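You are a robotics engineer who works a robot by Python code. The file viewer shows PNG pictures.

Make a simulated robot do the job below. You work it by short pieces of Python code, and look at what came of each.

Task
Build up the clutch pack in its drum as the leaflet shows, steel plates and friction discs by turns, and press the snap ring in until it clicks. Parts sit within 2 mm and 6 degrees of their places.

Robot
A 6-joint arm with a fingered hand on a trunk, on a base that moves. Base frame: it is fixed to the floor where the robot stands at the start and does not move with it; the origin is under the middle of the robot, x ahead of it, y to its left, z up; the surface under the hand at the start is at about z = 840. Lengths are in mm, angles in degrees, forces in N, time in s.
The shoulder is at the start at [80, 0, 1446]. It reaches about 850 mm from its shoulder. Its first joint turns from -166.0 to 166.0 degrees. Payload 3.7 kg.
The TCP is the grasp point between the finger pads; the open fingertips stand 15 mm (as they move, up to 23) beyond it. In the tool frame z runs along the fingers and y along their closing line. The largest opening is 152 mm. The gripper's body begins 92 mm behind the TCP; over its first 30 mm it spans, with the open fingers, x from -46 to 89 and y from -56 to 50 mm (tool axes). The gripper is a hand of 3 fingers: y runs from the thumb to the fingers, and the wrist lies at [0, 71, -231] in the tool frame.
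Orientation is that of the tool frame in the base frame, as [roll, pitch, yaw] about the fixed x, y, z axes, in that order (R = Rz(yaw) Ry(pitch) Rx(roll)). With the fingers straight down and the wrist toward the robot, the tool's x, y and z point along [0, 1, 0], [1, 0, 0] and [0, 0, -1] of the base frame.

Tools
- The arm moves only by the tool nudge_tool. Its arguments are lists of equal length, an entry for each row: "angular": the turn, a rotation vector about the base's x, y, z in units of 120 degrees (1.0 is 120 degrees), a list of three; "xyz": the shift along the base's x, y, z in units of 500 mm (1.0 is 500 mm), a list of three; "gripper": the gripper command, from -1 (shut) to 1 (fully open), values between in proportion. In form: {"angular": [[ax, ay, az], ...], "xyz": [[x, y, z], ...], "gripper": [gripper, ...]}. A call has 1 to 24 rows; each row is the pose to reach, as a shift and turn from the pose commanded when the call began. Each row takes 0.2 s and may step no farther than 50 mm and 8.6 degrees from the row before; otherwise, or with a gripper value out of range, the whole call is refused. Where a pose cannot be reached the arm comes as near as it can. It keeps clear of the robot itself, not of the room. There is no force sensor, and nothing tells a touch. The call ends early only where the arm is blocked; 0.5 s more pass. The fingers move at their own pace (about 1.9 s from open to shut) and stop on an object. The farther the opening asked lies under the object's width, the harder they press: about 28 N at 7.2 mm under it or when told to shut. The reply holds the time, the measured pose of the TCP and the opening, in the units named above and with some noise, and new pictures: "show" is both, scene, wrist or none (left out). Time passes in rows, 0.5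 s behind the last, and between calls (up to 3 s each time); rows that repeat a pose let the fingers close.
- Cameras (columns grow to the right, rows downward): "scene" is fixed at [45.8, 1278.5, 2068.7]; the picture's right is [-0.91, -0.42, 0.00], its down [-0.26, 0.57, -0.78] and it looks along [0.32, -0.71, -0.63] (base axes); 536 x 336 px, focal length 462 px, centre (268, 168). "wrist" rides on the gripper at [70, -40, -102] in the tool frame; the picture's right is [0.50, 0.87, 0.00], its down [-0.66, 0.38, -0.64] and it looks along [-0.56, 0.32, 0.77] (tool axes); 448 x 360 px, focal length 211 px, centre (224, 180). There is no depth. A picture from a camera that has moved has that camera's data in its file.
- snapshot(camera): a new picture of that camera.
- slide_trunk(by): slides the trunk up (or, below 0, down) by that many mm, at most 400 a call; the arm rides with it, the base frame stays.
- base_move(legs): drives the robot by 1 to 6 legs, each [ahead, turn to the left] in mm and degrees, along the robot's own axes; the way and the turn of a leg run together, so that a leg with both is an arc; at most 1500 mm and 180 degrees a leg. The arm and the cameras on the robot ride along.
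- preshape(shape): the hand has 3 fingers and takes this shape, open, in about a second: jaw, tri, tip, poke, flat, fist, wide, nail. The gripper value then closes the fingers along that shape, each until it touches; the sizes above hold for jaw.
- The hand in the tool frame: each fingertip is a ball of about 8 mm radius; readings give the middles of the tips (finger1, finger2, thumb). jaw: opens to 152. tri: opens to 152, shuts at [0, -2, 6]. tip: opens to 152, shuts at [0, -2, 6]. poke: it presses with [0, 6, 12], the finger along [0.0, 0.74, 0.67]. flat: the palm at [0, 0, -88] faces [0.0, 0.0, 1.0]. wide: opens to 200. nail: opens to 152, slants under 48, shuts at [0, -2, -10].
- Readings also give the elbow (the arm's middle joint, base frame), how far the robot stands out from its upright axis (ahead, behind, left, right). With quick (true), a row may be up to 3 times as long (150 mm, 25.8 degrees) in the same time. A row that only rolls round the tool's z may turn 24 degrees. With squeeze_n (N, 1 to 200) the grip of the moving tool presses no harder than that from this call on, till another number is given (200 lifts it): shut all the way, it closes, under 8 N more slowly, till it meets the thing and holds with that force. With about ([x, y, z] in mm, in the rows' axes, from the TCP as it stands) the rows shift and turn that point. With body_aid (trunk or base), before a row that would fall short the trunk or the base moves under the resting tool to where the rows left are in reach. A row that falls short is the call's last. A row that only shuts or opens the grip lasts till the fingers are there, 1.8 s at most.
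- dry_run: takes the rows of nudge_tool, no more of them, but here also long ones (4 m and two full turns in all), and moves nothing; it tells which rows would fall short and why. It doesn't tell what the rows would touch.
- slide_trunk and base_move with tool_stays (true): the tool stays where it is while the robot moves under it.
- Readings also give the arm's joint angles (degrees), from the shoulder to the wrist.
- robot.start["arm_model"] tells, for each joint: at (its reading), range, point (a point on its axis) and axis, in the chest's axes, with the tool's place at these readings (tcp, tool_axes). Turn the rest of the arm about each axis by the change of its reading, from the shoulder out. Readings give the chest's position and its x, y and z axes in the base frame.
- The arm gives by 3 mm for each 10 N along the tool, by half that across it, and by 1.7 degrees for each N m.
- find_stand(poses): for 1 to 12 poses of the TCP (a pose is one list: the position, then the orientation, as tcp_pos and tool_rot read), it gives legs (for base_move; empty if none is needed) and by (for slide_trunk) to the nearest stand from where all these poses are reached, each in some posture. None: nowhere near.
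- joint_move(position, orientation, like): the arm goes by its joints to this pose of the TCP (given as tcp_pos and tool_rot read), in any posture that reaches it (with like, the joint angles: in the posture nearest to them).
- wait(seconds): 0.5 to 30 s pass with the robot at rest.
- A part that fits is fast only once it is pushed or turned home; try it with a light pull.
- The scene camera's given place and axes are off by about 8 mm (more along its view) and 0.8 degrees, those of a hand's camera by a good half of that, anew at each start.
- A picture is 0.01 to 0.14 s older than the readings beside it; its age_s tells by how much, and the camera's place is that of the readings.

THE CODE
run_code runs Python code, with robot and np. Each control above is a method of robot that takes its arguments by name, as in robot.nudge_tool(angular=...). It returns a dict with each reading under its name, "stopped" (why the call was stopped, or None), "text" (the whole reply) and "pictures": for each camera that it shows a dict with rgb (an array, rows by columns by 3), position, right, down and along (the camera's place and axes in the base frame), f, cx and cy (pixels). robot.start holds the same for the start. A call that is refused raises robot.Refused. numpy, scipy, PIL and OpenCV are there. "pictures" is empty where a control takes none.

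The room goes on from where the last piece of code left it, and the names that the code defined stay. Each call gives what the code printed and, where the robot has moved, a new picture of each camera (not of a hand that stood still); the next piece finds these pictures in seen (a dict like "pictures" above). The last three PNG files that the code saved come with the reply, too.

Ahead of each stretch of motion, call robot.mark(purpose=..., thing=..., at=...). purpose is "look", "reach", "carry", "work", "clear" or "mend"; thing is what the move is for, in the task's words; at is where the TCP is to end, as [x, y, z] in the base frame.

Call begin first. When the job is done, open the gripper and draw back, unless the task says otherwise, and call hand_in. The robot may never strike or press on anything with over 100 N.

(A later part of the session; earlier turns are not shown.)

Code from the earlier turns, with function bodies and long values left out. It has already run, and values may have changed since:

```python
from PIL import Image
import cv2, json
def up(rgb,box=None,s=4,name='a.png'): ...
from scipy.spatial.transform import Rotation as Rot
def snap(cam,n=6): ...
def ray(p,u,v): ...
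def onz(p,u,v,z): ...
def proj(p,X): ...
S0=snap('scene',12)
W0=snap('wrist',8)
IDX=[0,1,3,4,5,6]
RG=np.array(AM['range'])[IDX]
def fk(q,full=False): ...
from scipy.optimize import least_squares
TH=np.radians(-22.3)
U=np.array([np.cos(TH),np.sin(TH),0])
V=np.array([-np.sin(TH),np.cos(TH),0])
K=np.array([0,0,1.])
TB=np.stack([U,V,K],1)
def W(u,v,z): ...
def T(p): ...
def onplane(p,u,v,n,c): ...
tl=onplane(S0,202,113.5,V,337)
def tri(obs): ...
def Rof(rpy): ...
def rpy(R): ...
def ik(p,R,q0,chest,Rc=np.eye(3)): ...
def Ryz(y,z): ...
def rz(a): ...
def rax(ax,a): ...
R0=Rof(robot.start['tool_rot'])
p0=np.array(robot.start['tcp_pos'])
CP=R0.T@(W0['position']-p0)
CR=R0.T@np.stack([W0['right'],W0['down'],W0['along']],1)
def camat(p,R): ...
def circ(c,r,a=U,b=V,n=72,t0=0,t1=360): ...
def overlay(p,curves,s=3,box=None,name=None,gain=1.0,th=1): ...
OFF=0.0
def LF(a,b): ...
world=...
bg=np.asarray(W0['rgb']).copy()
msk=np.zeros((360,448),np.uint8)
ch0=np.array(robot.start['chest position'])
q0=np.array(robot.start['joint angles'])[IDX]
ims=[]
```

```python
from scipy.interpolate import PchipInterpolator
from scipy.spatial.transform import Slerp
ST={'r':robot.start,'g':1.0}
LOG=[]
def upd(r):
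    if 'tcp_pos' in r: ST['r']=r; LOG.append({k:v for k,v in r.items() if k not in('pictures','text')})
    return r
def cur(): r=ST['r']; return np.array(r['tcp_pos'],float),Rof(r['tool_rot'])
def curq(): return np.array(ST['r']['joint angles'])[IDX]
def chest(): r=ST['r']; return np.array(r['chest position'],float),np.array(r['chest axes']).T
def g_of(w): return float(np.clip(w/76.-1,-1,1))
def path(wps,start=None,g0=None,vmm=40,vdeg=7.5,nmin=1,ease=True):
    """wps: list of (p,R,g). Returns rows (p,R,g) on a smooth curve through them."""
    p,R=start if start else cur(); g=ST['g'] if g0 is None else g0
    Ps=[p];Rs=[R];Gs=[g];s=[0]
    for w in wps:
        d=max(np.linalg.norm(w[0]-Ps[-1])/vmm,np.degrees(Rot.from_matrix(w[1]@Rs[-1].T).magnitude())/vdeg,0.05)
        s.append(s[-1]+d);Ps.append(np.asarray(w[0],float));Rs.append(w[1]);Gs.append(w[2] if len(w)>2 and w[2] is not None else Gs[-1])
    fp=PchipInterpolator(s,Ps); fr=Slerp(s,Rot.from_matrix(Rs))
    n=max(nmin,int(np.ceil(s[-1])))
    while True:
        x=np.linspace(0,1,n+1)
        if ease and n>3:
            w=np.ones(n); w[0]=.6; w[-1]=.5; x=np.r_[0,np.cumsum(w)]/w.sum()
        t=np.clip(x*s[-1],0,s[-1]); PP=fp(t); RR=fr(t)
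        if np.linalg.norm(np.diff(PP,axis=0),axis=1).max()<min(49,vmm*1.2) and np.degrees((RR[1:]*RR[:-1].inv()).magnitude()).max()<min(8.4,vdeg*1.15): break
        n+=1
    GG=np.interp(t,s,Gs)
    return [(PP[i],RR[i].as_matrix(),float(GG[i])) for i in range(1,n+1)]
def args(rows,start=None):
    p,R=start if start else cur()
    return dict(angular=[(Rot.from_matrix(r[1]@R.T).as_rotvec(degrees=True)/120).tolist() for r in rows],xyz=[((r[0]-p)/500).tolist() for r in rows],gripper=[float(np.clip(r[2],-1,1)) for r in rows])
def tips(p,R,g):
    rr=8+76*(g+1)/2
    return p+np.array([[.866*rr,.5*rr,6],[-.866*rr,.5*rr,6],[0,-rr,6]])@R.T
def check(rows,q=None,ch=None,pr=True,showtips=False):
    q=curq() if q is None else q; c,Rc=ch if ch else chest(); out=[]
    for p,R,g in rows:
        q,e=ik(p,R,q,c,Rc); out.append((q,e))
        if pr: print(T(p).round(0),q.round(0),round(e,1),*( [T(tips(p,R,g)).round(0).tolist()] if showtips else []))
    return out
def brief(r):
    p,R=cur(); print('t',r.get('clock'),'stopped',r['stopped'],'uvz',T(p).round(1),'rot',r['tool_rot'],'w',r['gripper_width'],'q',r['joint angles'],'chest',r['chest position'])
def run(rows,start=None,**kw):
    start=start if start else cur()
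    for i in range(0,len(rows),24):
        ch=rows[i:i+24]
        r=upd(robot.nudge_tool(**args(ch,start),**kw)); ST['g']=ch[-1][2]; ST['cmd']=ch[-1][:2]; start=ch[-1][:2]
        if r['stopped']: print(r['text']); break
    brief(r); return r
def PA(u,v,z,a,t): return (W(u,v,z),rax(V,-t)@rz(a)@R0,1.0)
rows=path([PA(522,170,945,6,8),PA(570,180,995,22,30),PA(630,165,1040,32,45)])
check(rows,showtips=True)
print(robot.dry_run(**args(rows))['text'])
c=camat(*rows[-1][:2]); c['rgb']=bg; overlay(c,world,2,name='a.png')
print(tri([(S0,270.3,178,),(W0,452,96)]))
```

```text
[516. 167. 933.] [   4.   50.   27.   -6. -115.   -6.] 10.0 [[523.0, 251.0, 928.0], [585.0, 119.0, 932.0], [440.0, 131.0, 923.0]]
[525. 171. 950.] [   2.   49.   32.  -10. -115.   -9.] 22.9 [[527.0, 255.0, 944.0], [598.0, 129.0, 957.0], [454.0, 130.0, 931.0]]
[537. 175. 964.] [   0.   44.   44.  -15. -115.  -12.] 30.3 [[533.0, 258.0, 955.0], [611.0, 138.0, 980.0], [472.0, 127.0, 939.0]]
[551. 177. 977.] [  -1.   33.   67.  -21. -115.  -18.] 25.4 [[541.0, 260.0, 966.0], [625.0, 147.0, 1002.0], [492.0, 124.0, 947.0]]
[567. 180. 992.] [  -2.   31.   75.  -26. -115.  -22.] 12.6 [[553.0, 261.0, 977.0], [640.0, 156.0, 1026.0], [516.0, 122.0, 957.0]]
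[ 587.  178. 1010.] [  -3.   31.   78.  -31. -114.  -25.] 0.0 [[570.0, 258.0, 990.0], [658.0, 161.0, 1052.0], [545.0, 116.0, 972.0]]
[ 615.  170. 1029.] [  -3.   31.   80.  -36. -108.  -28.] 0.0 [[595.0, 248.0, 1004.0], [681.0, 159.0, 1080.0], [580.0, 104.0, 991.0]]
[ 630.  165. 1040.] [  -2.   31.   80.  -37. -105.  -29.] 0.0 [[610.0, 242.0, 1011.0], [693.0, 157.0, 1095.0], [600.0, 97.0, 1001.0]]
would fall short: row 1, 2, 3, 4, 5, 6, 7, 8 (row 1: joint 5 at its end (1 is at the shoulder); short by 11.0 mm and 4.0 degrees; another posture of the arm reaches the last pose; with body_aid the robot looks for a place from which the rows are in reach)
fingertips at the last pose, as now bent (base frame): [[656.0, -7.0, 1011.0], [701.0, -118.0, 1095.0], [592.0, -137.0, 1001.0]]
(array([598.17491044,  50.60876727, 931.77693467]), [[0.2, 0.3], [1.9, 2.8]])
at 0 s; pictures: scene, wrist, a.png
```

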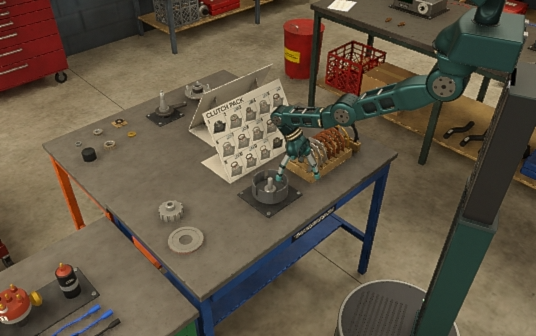

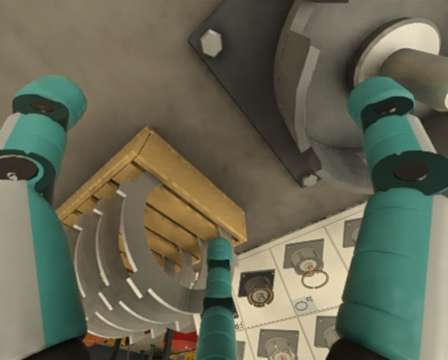

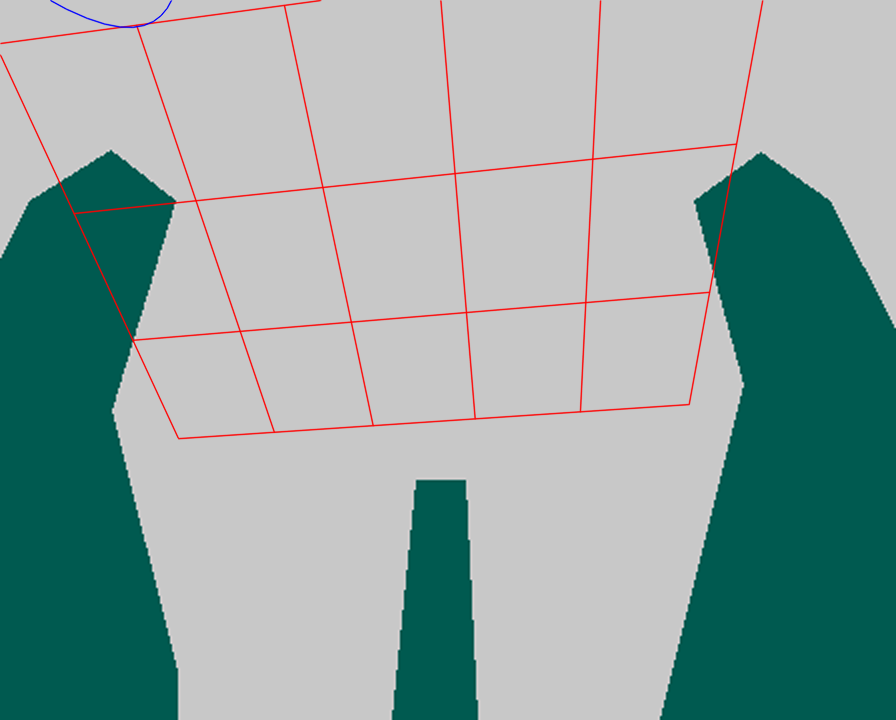

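```python
dc=W(537,274,0)
cv=[circ(dc+K*z,r) for z,r in ((910,69),(910,64),(848,69),(932,9))]
a=overlay(S0,cv,12,(235,160,310,220)); b=overlay(W0,cv,3,(200,0,448,240))
Image.fromarray(np.hstack([a,b])).save('a.png')
pA,RA,_=PA(600,165,1045,30,40); qA,e=ik(pA,RA,q0,ch0); print(qA,e)
for s in np.linspace(0,1,11):
    q=q0+(qA-q0)*s; p,R=fk(q); p=p+ch0; print(q.round(0),T(p).round(0),T(tips(p,R,1)).round(0).tolist())
c=camat(pA,RA); c['rgb']=bg; overlay(c,world,2,name='b.png');
```

```text
[  -2.46936209   30.09992899   85.48808053  -36.11724815 -113.51035017
  -31.94209849] 1.3143960768311211e-13
[   4.   50.   25.   -3. -115.   -5.] [512. 166. 923.] [[523.0, 249.0, 917.0], [578.0, 114.0, 917.0], [434.0, 134.0, 917.0]]
[   4.   48.   31.   -6. -115.   -8.] [529. 167. 927.] [[535.0, 251.0, 921.0], [599.0, 120.0, 926.0], [454.0, 131.0, 915.0]]
[   3.   46.   37.  -10. -115.  -10.] [544. 169. 932.] [[546.0, 253.0, 926.0], [616.0, 126.0, 937.0], [473.0, 128.0, 916.0]]
[   2.   44.   43.  -13. -115.  -13.] [558. 170. 940.] [[555.0, 254.0, 933.0], [632.0, 132.0, 951.0], [490.0, 125.0, 919.0]]
[   2.   42.   49.  -16. -115.  -16.] [570. 171. 950.] [[563.0, 255.0, 942.0], [645.0, 137.0, 967.0], [507.0, 122.0, 925.0]]
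[   1.   40.   55.  -20. -114.  -18.] [580. 172. 962.] [[570.0, 255.0, 952.0], [656.0, 142.0, 985.0], [521.0, 119.0, 934.0]]
[   0.   38.   61.  -23. -114.  -21.] [588. 172. 976.] [[575.0, 254.0, 963.0], [664.0, 146.0, 1004.0], [534.0, 116.0, 944.0]]
[  -0.   36.   67.  -26. -114.  -24.] [595. 171. 991.] [[579.0, 253.0, 976.0], [669.0, 149.0, 1025.0], [545.0, 112.0, 957.0]]
[  -1.   34.   73.  -30. -114.  -27.] [ 599.  170. 1008.] [[580.0, 250.0, 990.0], [671.0, 152.0, 1047.0], [554.0, 108.0, 972.0]]
[  -2.   32.   79.  -33. -114.  -29.] [ 600.  168. 1026.] [[581.0, 247.0, 1004.0], [671.0, 153.0, 1070.0], [561.0, 104.0, 989.0]]
[  -2.   30.   85.  -36. -114.  -32.] [ 600.  165. 1045.] [[579.0, 243.0, 1020.0], [668.0, 154.0, 1094.0], [564.0, 99.0, 1007.0]]
at 0 s; pictures: a.png, b.png
```

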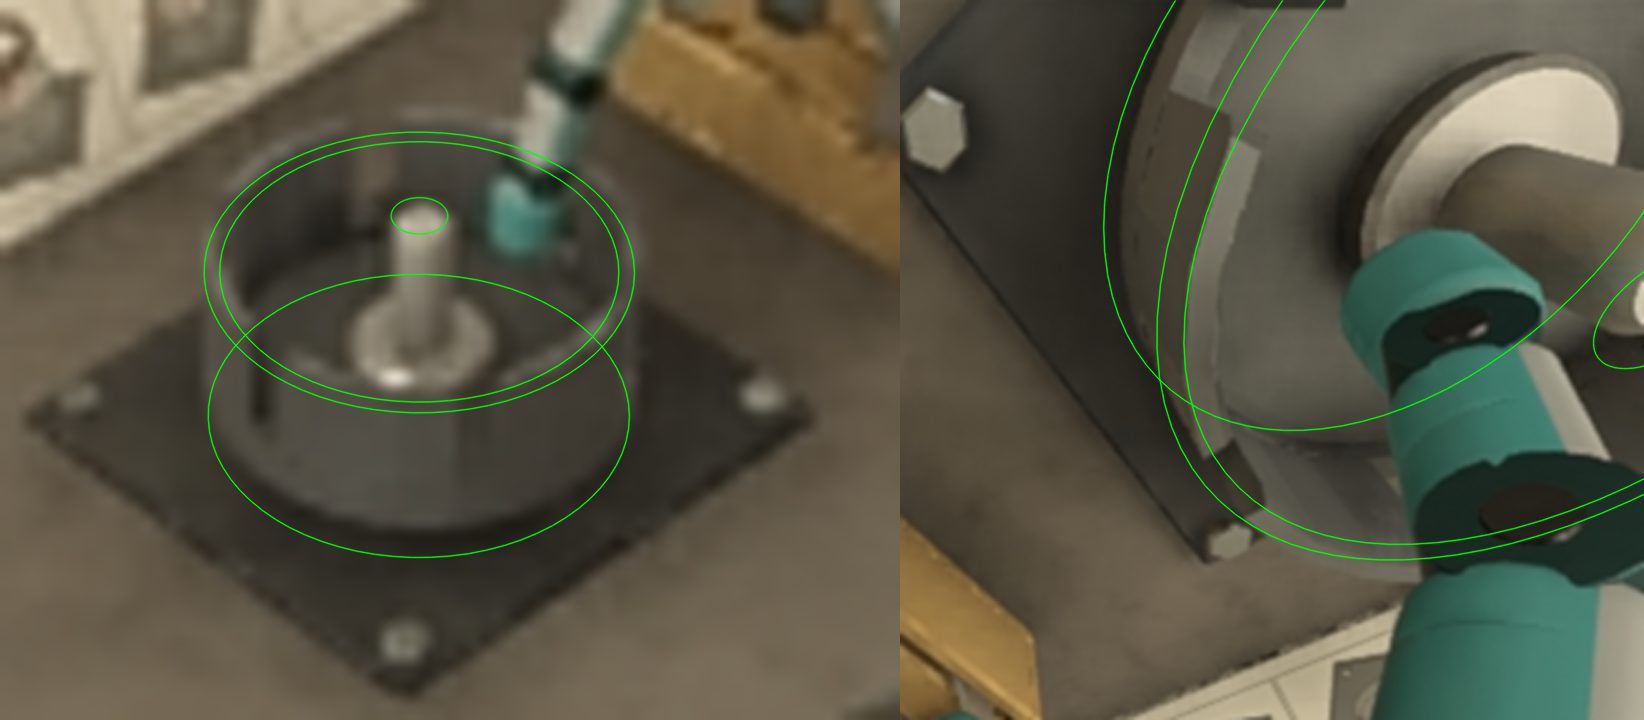

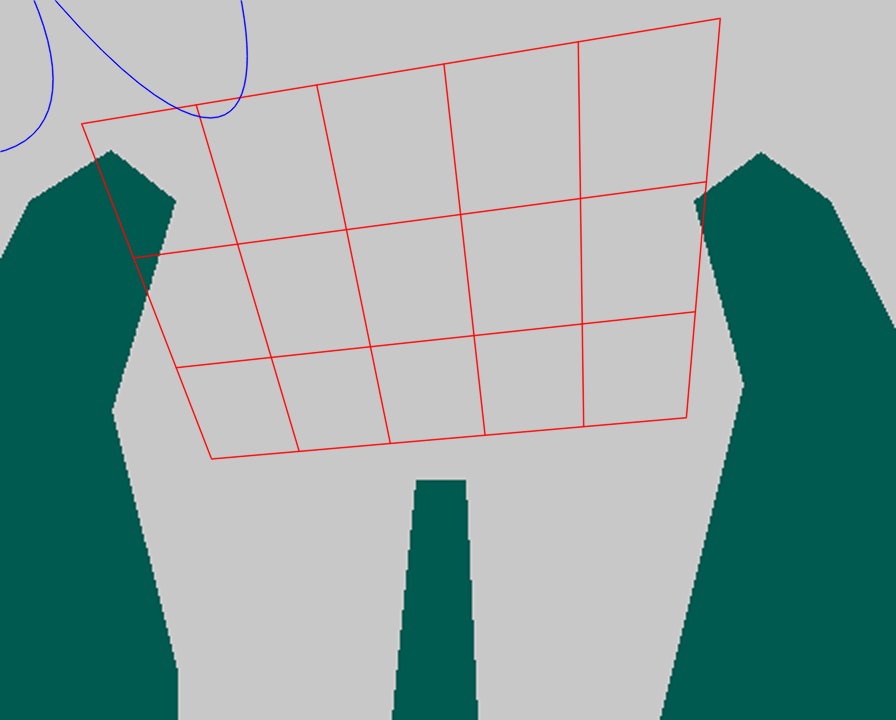

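```python
pA,RA,_=PA(590,165,1050,30,36)
robot.mark(purpose='look',thing='leaflet',at=pA.tolist())
r=upd(robot.slide_trunk(by=30)); brief(r)
def jrows(p,R,g,n=None,q1=None):
    q=curq(); c,Rc=chest(); qa,_=ik(*cur(),q,c,Rc); qb,e=ik(p,R,q if q1 is None else q1,c,Rc); print('goal',qb.round(0),round(e,1))
    wp=[]
    for s in np.linspace(0,1,9)[1:]:
        a,B=fk(qa+(qb-qa)*s); wp.append((c+Rc@a,Rc@B,ST['g']+(g-ST['g'])*s))
    return path(wp)
rows=jrows(pA,RA,1); check(rows,showtips=True)
d=robot.dry_run(**args(rows)); print(d['text'])
```

```text
t 1.1 stopped None uvz [512.  164.6 951.6] rot [-179.9, -0.1, 90.0] w 152.1 q [4.5, 49.9, 0.0, 25.7, -3.2, -115.5, -4.8] chest [1.6, -1.4, 1474.7]
goal [  -2.   30.   82.  -34. -114.  -31.] 0.0
[526. 166. 953.] [   4.   48.   30.   -6. -115.   -7.] 0.1 [[533.0, 250.0, 948.0], [595.0, 118.0, 951.0], [450.0, 130.0, 943.0]]
[546. 168. 960.] [   3.   45.   38.  -11. -115.  -11.] 0.0 [[546.0, 252.0, 954.0], [619.0, 127.0, 965.0], [475.0, 125.0, 943.0]]
[563. 170. 971.] [   2.   42.   47.  -16. -115.  -15.] 0.0 [[556.0, 253.0, 963.0], [638.0, 135.0, 985.0], [498.0, 121.0, 948.0]]
[577. 171. 987.] [   1.   39.   57.  -21. -114.  -20.] 0.0 [[564.0, 253.0, 976.0], [653.0, 143.0, 1010.0], [519.0, 116.0, 959.0]]
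[ 586.  170. 1008.] [  -1.   35.   67.  -26. -114.  -24.] 0.0 [[569.0, 251.0, 993.0], [661.0, 149.0, 1040.0], [536.0, 110.0, 977.0]]
[ 590.  167. 1035.] [  -2.   32.   77.  -31. -114.  -29.] 0.0 [[569.0, 246.0, 1014.0], [663.0, 153.0, 1075.0], [548.0, 103.0, 1001.0]]
[ 590.  165. 1050.] [  -2.   30.   82.  -34. -114.  -31.] 0.0 [[568.0, 243.0, 1027.0], [661.0, 154.0, 1094.0], [552.0, 99.0, 1015.0]]
every row is in reach
fingertips at the last pose, as now bent (base frame): [[617.0, 10.0, 1027.0], [670.0, -108.0, 1095.0], [548.0, -118.0, 1016.0]]
at 1 s; pictures: scene, wrist
```

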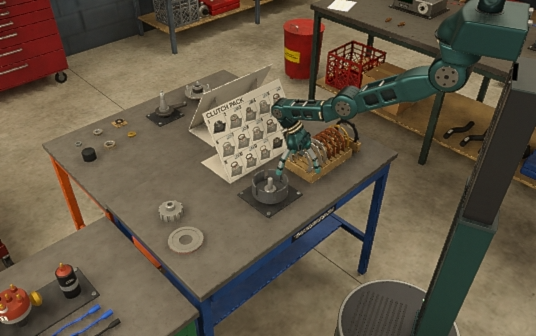

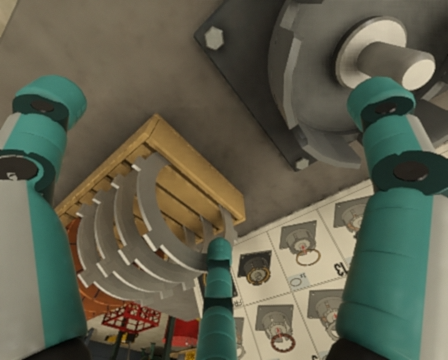

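```python
W1=snap('wrist',6)
r=run(rows)
W2=snap('wrist',12); S2=snap('scene',10)
up(W2['rgb'][::-1,::-1],(70,120,430,360),4,'a.png')
up(S2['rgb'],(280,105,375,195),12,'b.png')
print(robot.snapshot(camera='wrist').keys())
```

```text
t 3.1 stopped None uvz [ 588.9  166.3 1050.5] rot [155.8, 27.6, 113.9] w 152.1 q [-2.5, 29.9, 0.0, 82.3, -34.3, -114.0, -31.3] chest [2.0, -1.5, 1474.7]
dict_keys(['stopped', 'text', 'taken', 'pictures'])
at 3 s; pictures: scene, wrist, a.png, b.png
```

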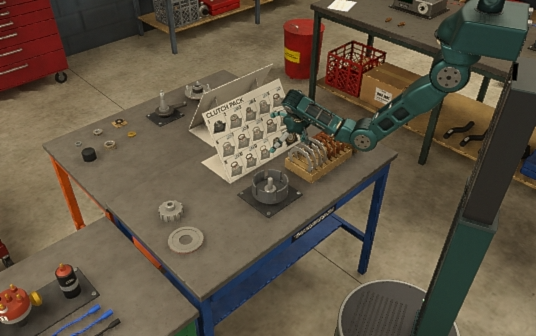

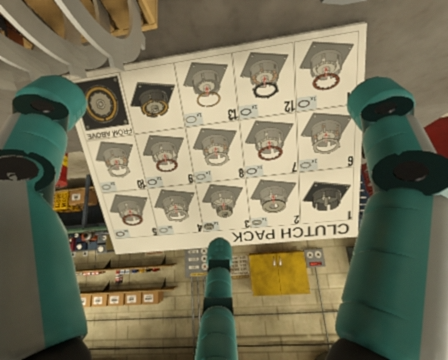

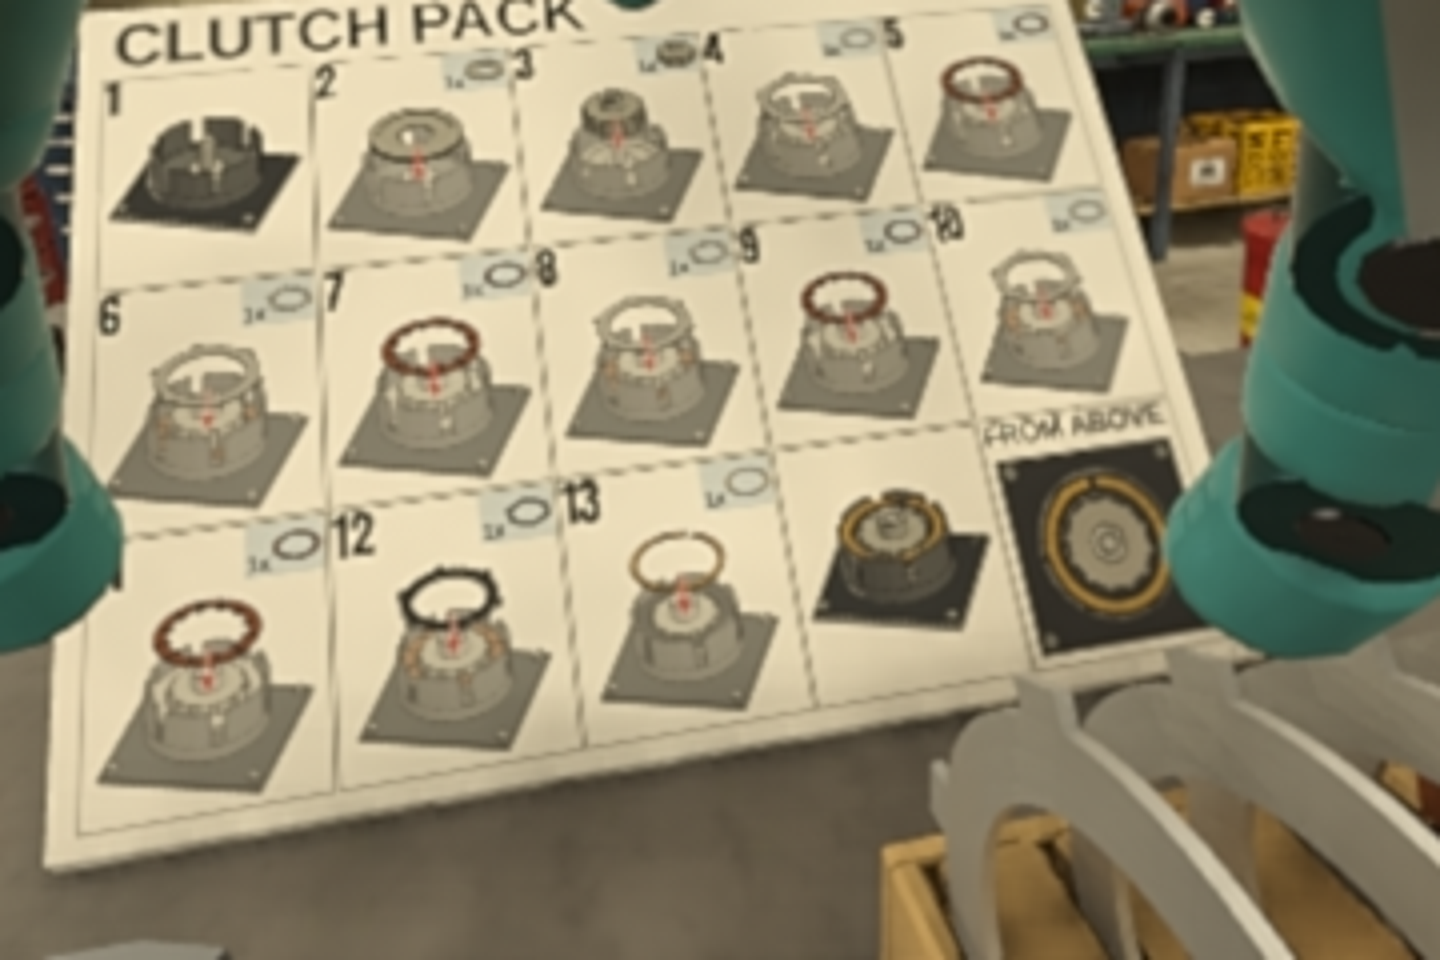

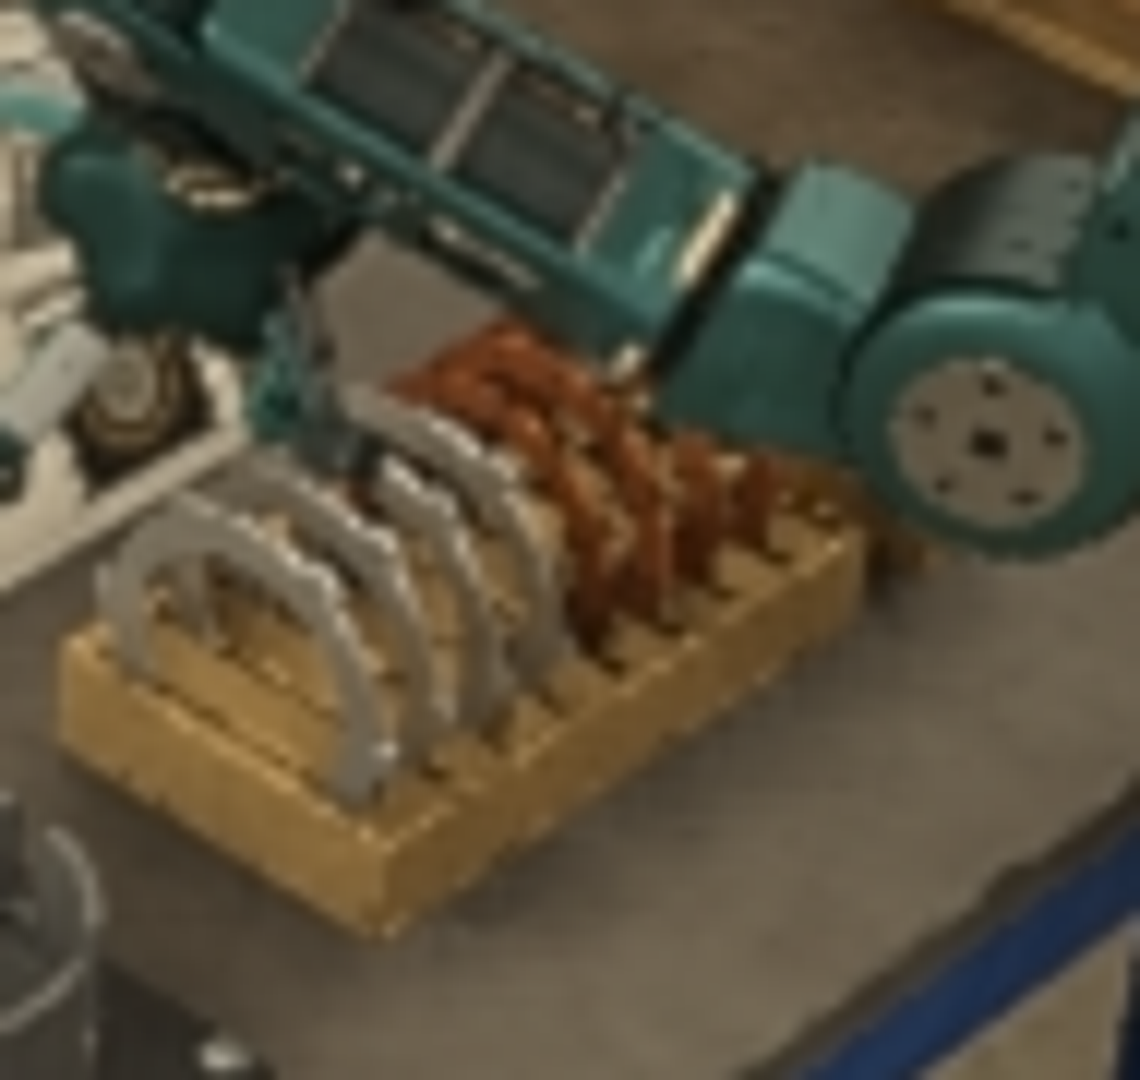

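```python
im=np.ascontiguousarray(W2['rgb'][::-1,::-1]).astype('uint8')
src=np.float32([[70+97/4,120+85/4],[70+1055/4,120+5/4],[70+1240/4,120+632/4],[70+78/4,120+835/4]])
dst=np.float32([[20,20],[1820,20],[1820,1220],[20,1220]])
Image.fromarray(cv2.warpPerspective(im,cv2.getPerspectiveTransform(src-0.5,dst),(1840,1240),flags=cv2.INTER_LANCZOS4)).save('a.png')
pB,RB,_=PA(535,325,1000,105,0)
rows=jrows(pB,RB,1); check(rows,showtips=True)
c=camat(pB,RB); c['rgb']=bg; overlay(c,world+[circ(W(537,274,920),70)],2,name='b.png');
```

```text
goal [-18.  51.  35. -40. -88. -85.] 0.0
[ 591.  180. 1046.] [  -4.   31.   80.  -35. -113.  -35.] 0.0 [[562.0, 255.0, 1022.0], [664.0, 175.0, 1088.0], [557.0, 110.0, 1013.0]]
[ 592.  201. 1038.] [  -5.   33.   75.  -35. -110.  -40.] 0.0 [[553.0, 271.0, 1013.0], [667.0, 207.0, 1077.0], [566.0, 127.0, 1010.0]]
[ 591.  222. 1031.] [  -7.   35.   70.  -36. -107.  -45.] 0.0 [[542.0, 285.0, 1006.0], [666.0, 239.0, 1065.0], [573.0, 143.0, 1006.0]]
[ 588.  241. 1025.] [  -8.   37.   65.  -36. -105.  -51.] 0.0 [[530.0, 297.0, 1000.0], [662.0, 268.0, 1054.0], [579.0, 160.0, 1004.0]]
[ 583.  258. 1019.] [ -10.   39.   61.  -37. -102.  -56.] 0.0 [[517.0, 305.0, 995.0], [654.0, 296.0, 1043.0], [584.0, 176.0, 1001.0]]
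[ 577.  274. 1013.] [ -11.   41.   56.  -37. -100.  -61.] 0.0 [[504.0, 312.0, 992.0], [644.0, 322.0, 1033.0], [587.0, 192.0, 999.0]]
[ 569.  289. 1009.] [-13.  44.  51. -38. -97. -67.] 0.0 [[492.0, 316.0, 990.0], [630.0, 345.0, 1022.0], [589.0, 208.0, 997.0]]
[ 560.  301. 1005.] [-14.  46.  46. -39. -95. -72.] 0.0 [[479.0, 317.0, 989.0], [615.0, 365.0, 1013.0], [589.0, 223.0, 996.0]]
[ 550.  312. 1002.] [-16.  48.  42. -39. -92. -77.] 0.0 [[467.0, 317.0, 990.0], [597.0, 382.0, 1005.0], [589.0, 237.0, 995.0]]
[ 540.  321. 1001.] [-17.  50.  37. -40. -90. -82.] 0.0 [[457.0, 316.0, 992.0], [578.0, 397.0, 997.0], [587.0, 251.0, 994.0]]
[ 535.  325. 1000.] [-18.  51.  35. -40. -88. -85.] 0.0 [[452.0, 314.0, 994.0], [567.0, 402.0, 994.0], [586.0, 258.0, 994.0]]
at 3 s; pictures: a.png, b.png
```

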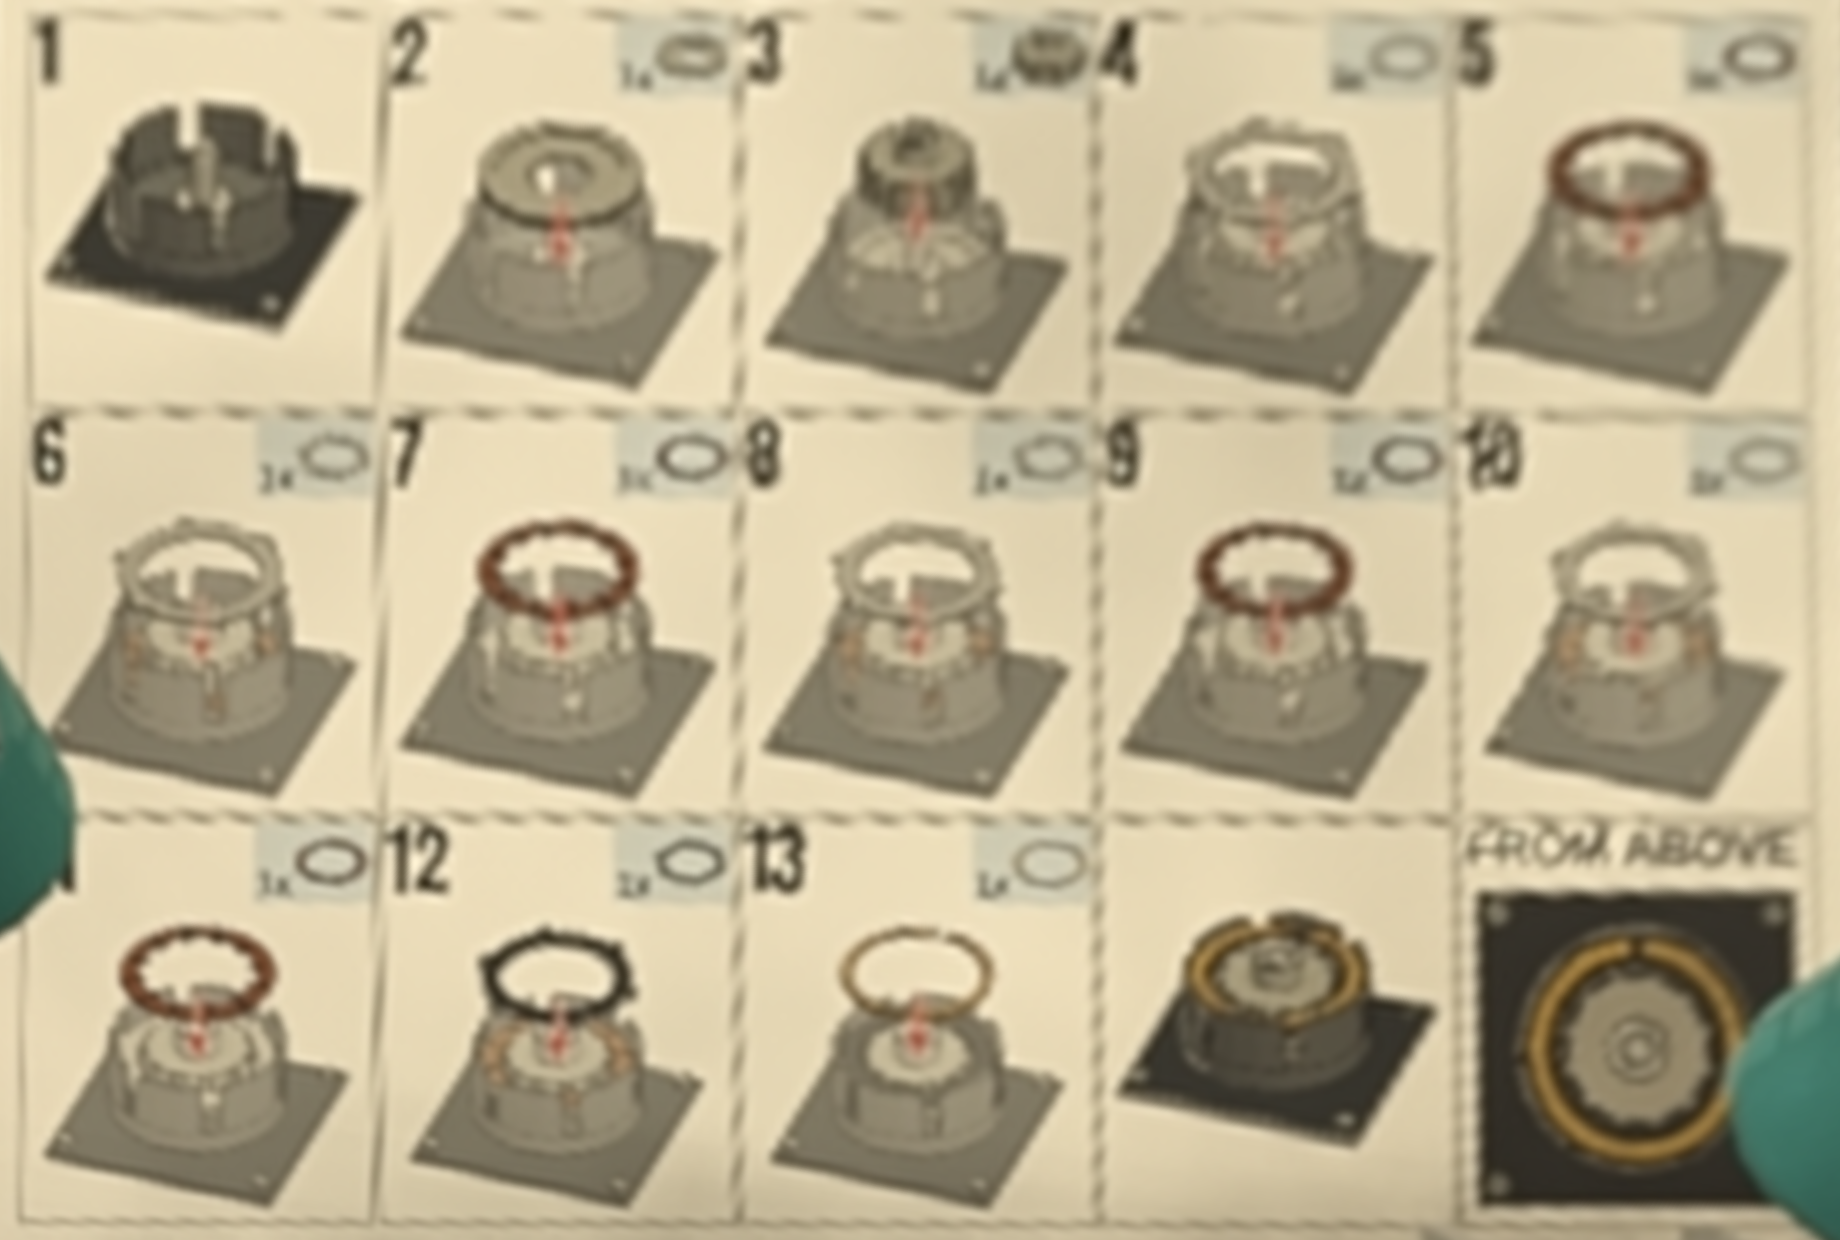

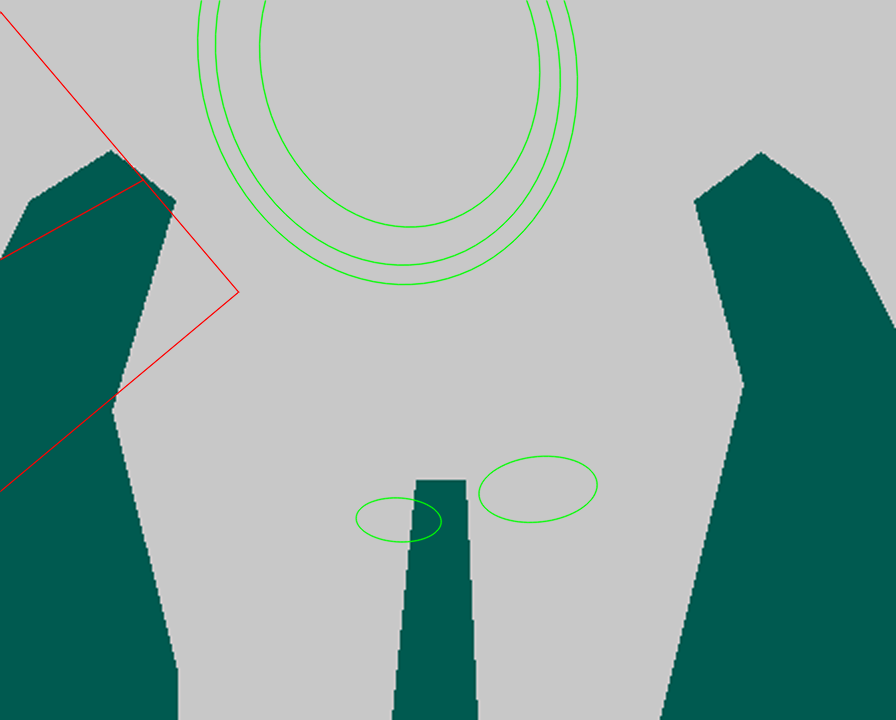

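```python
pB,RB,_=PA(533,268,985,112,0)
rows=jrows(pB,RB,1); o=check(rows,pr=False); print(max(e for q,e in o), min(tips(*r)[:,2].min() for r in rows)); print([T(tips(*r))[2].round(0).tolist() for r in rows])
robot.mark(purpose='look',thing='drum',at=pB.tolist())
r=run(rows)
W3=snap('wrist',12); S3=snap('scene',10)
up(W3['rgb'],(110,0,340,220),6,'a.png')
up(S3['rgb'],(280,105,375,195),12,'b.png')
```

```text
goal [ -13.   38.   58.  -39.  -89. -100.] 0.0
3.0980776945056244e-12 978.65495178888
[[555.0, 106.0, 1013.0], [561.0, 117.0, 1009.0], [566.0, 127.0, 1005.0], [571.0, 138.0, 1002.0], [575.0, 148.0, 998.0], [578.0, 158.0, 995.0], [581.0, 167.0, 992.0], [584.0, 177.0, 988.0], [587.0, 186.0, 985.0], [589.0, 195.0, 983.0], [591.0, 204.0, 980.0], [592.0, 208.0, 979.0]]
t 5.8 stopped None uvz [532.8 268.  985.8] rot [-179.9, 0.1, -157.8] w 152.1 q [-12.8, 38.0, 0.0, 57.1, -39.5, -87.9, -100.5] chest [1.2, -1.1, 1474.7]
at 6 s; pictures: scene, wrist, a.png, b.png
```

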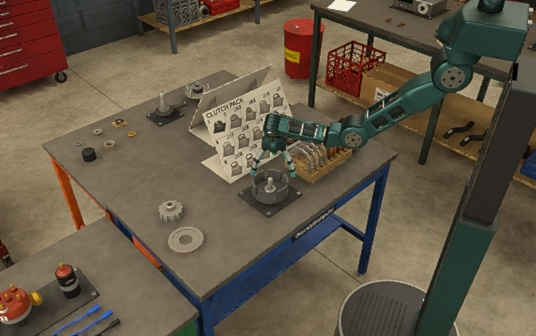

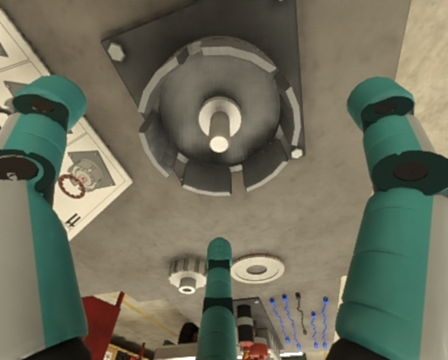

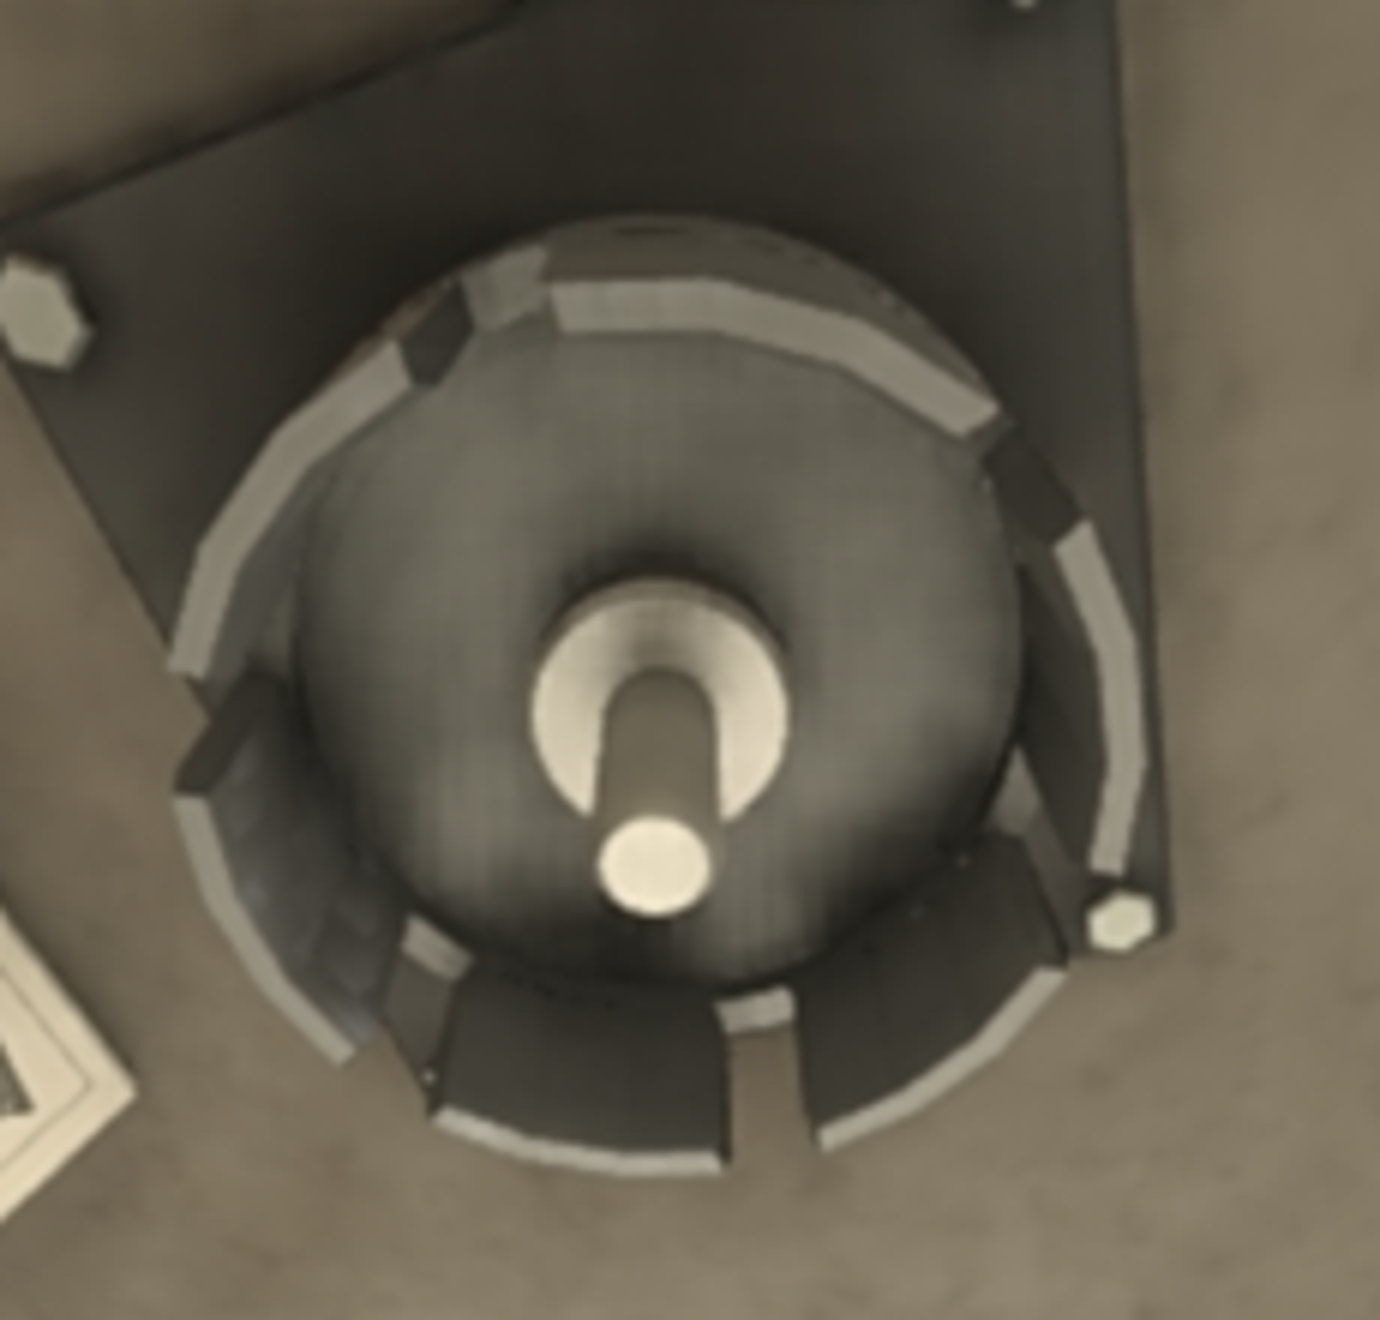

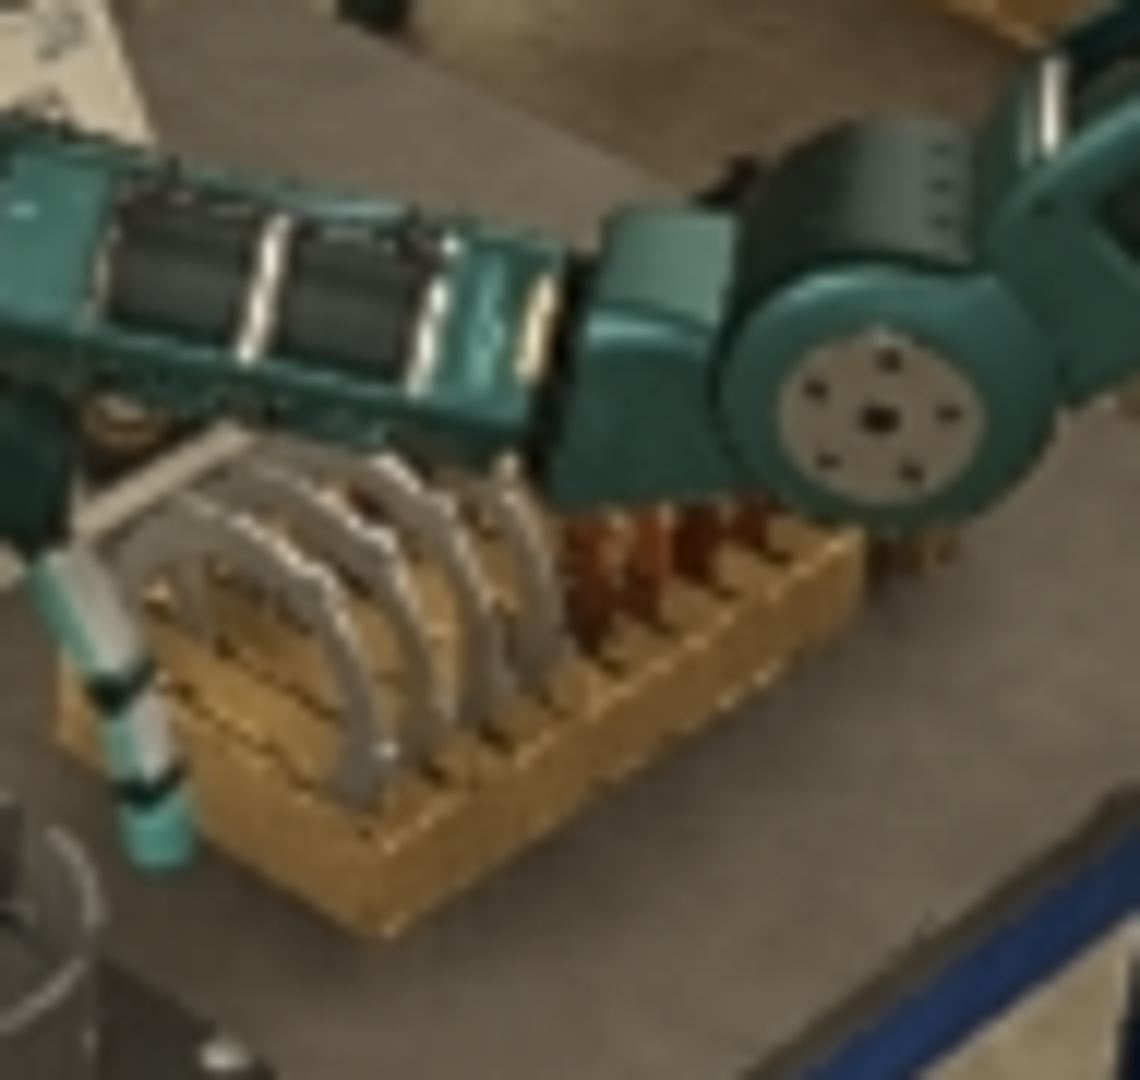

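```python
ps=[robot.snapshot(camera='wrist')['pictures']['wrist'] for i in range(8)]
print(np.array([np.r_[p['position'],p['along']] for p in ps]))
def zoom(p,box,s,name=None,gain=1.4,grid=20):
    im=overlay(p,[],s,box,gain=gain)
    if grid:
        for x in range((box[0]//grid+1)*grid,box[2],grid):
            X=int((x-box[0])*s); cv2.line(im,(X,0),(X,8),(255,255,0),1); cv2.putText(im,str(x),(X+2,20),0,.4,(255,255,0),1)
        for y in range((box[1]//grid+1)*grid,box[3],grid):
            Y=int((y-box[1])*s); cv2.line(im,(0,Y),(8,Y),(255,255,0),1); cv2.putText(im,str(y),(10,Y+4),0,.4,(255,255,0),1)
    if name: Image.fromarray(im).save(name)
    return im
zoom(W1,(190,0,448,190),6,'a.png',grid=0); zoom(W3,(150,240,300,305),10,'b.png',1.0,grid=0); zoom(W1,(50,105,260,340),6,'c.png',1.2,grid=0);
```

```text
[[ 5.4710e+02 -1.7800e+01  1.0883e+03  3.9540e-01  5.0660e-01 -7.6620e-01]
 [ 5.4710e+02 -1.7800e+01  1.0883e+03  3.9540e-01  5.0660e-01 -7.6620e-01]
 [ 5.4710e+02 -1.7800e+01  1.0883e+03  3.9540e-01  5.0660e-01 -7.6620e-01]
 [ 5.4710e+02 -1.7800e+01  1.0883e+03  3.9540e-01  5.0660e-01 -7.6620e-01]
 [ 5.4710e+02 -1.7800e+01  1.0883e+03  3.9540e-01  5.0660e-01 -7.6620e-01]
 [ 5.4710e+02 -1.7800e+01  1.0883e+03  3.9540e-01  5.0660e-01 -7.6620e-01]
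 [ 5.4710e+02 -1.7800e+01  1.0883e+03  3.9540e-01  5.0660e-01 -7.6620e-01]
 [ 5.4710e+02 -1.7800e+01  1.0883e+03  3.9540e-01  5.0660e-01 -7.6620e-01]]
at 6 s; pictures: a.png, b.png, c.png
```

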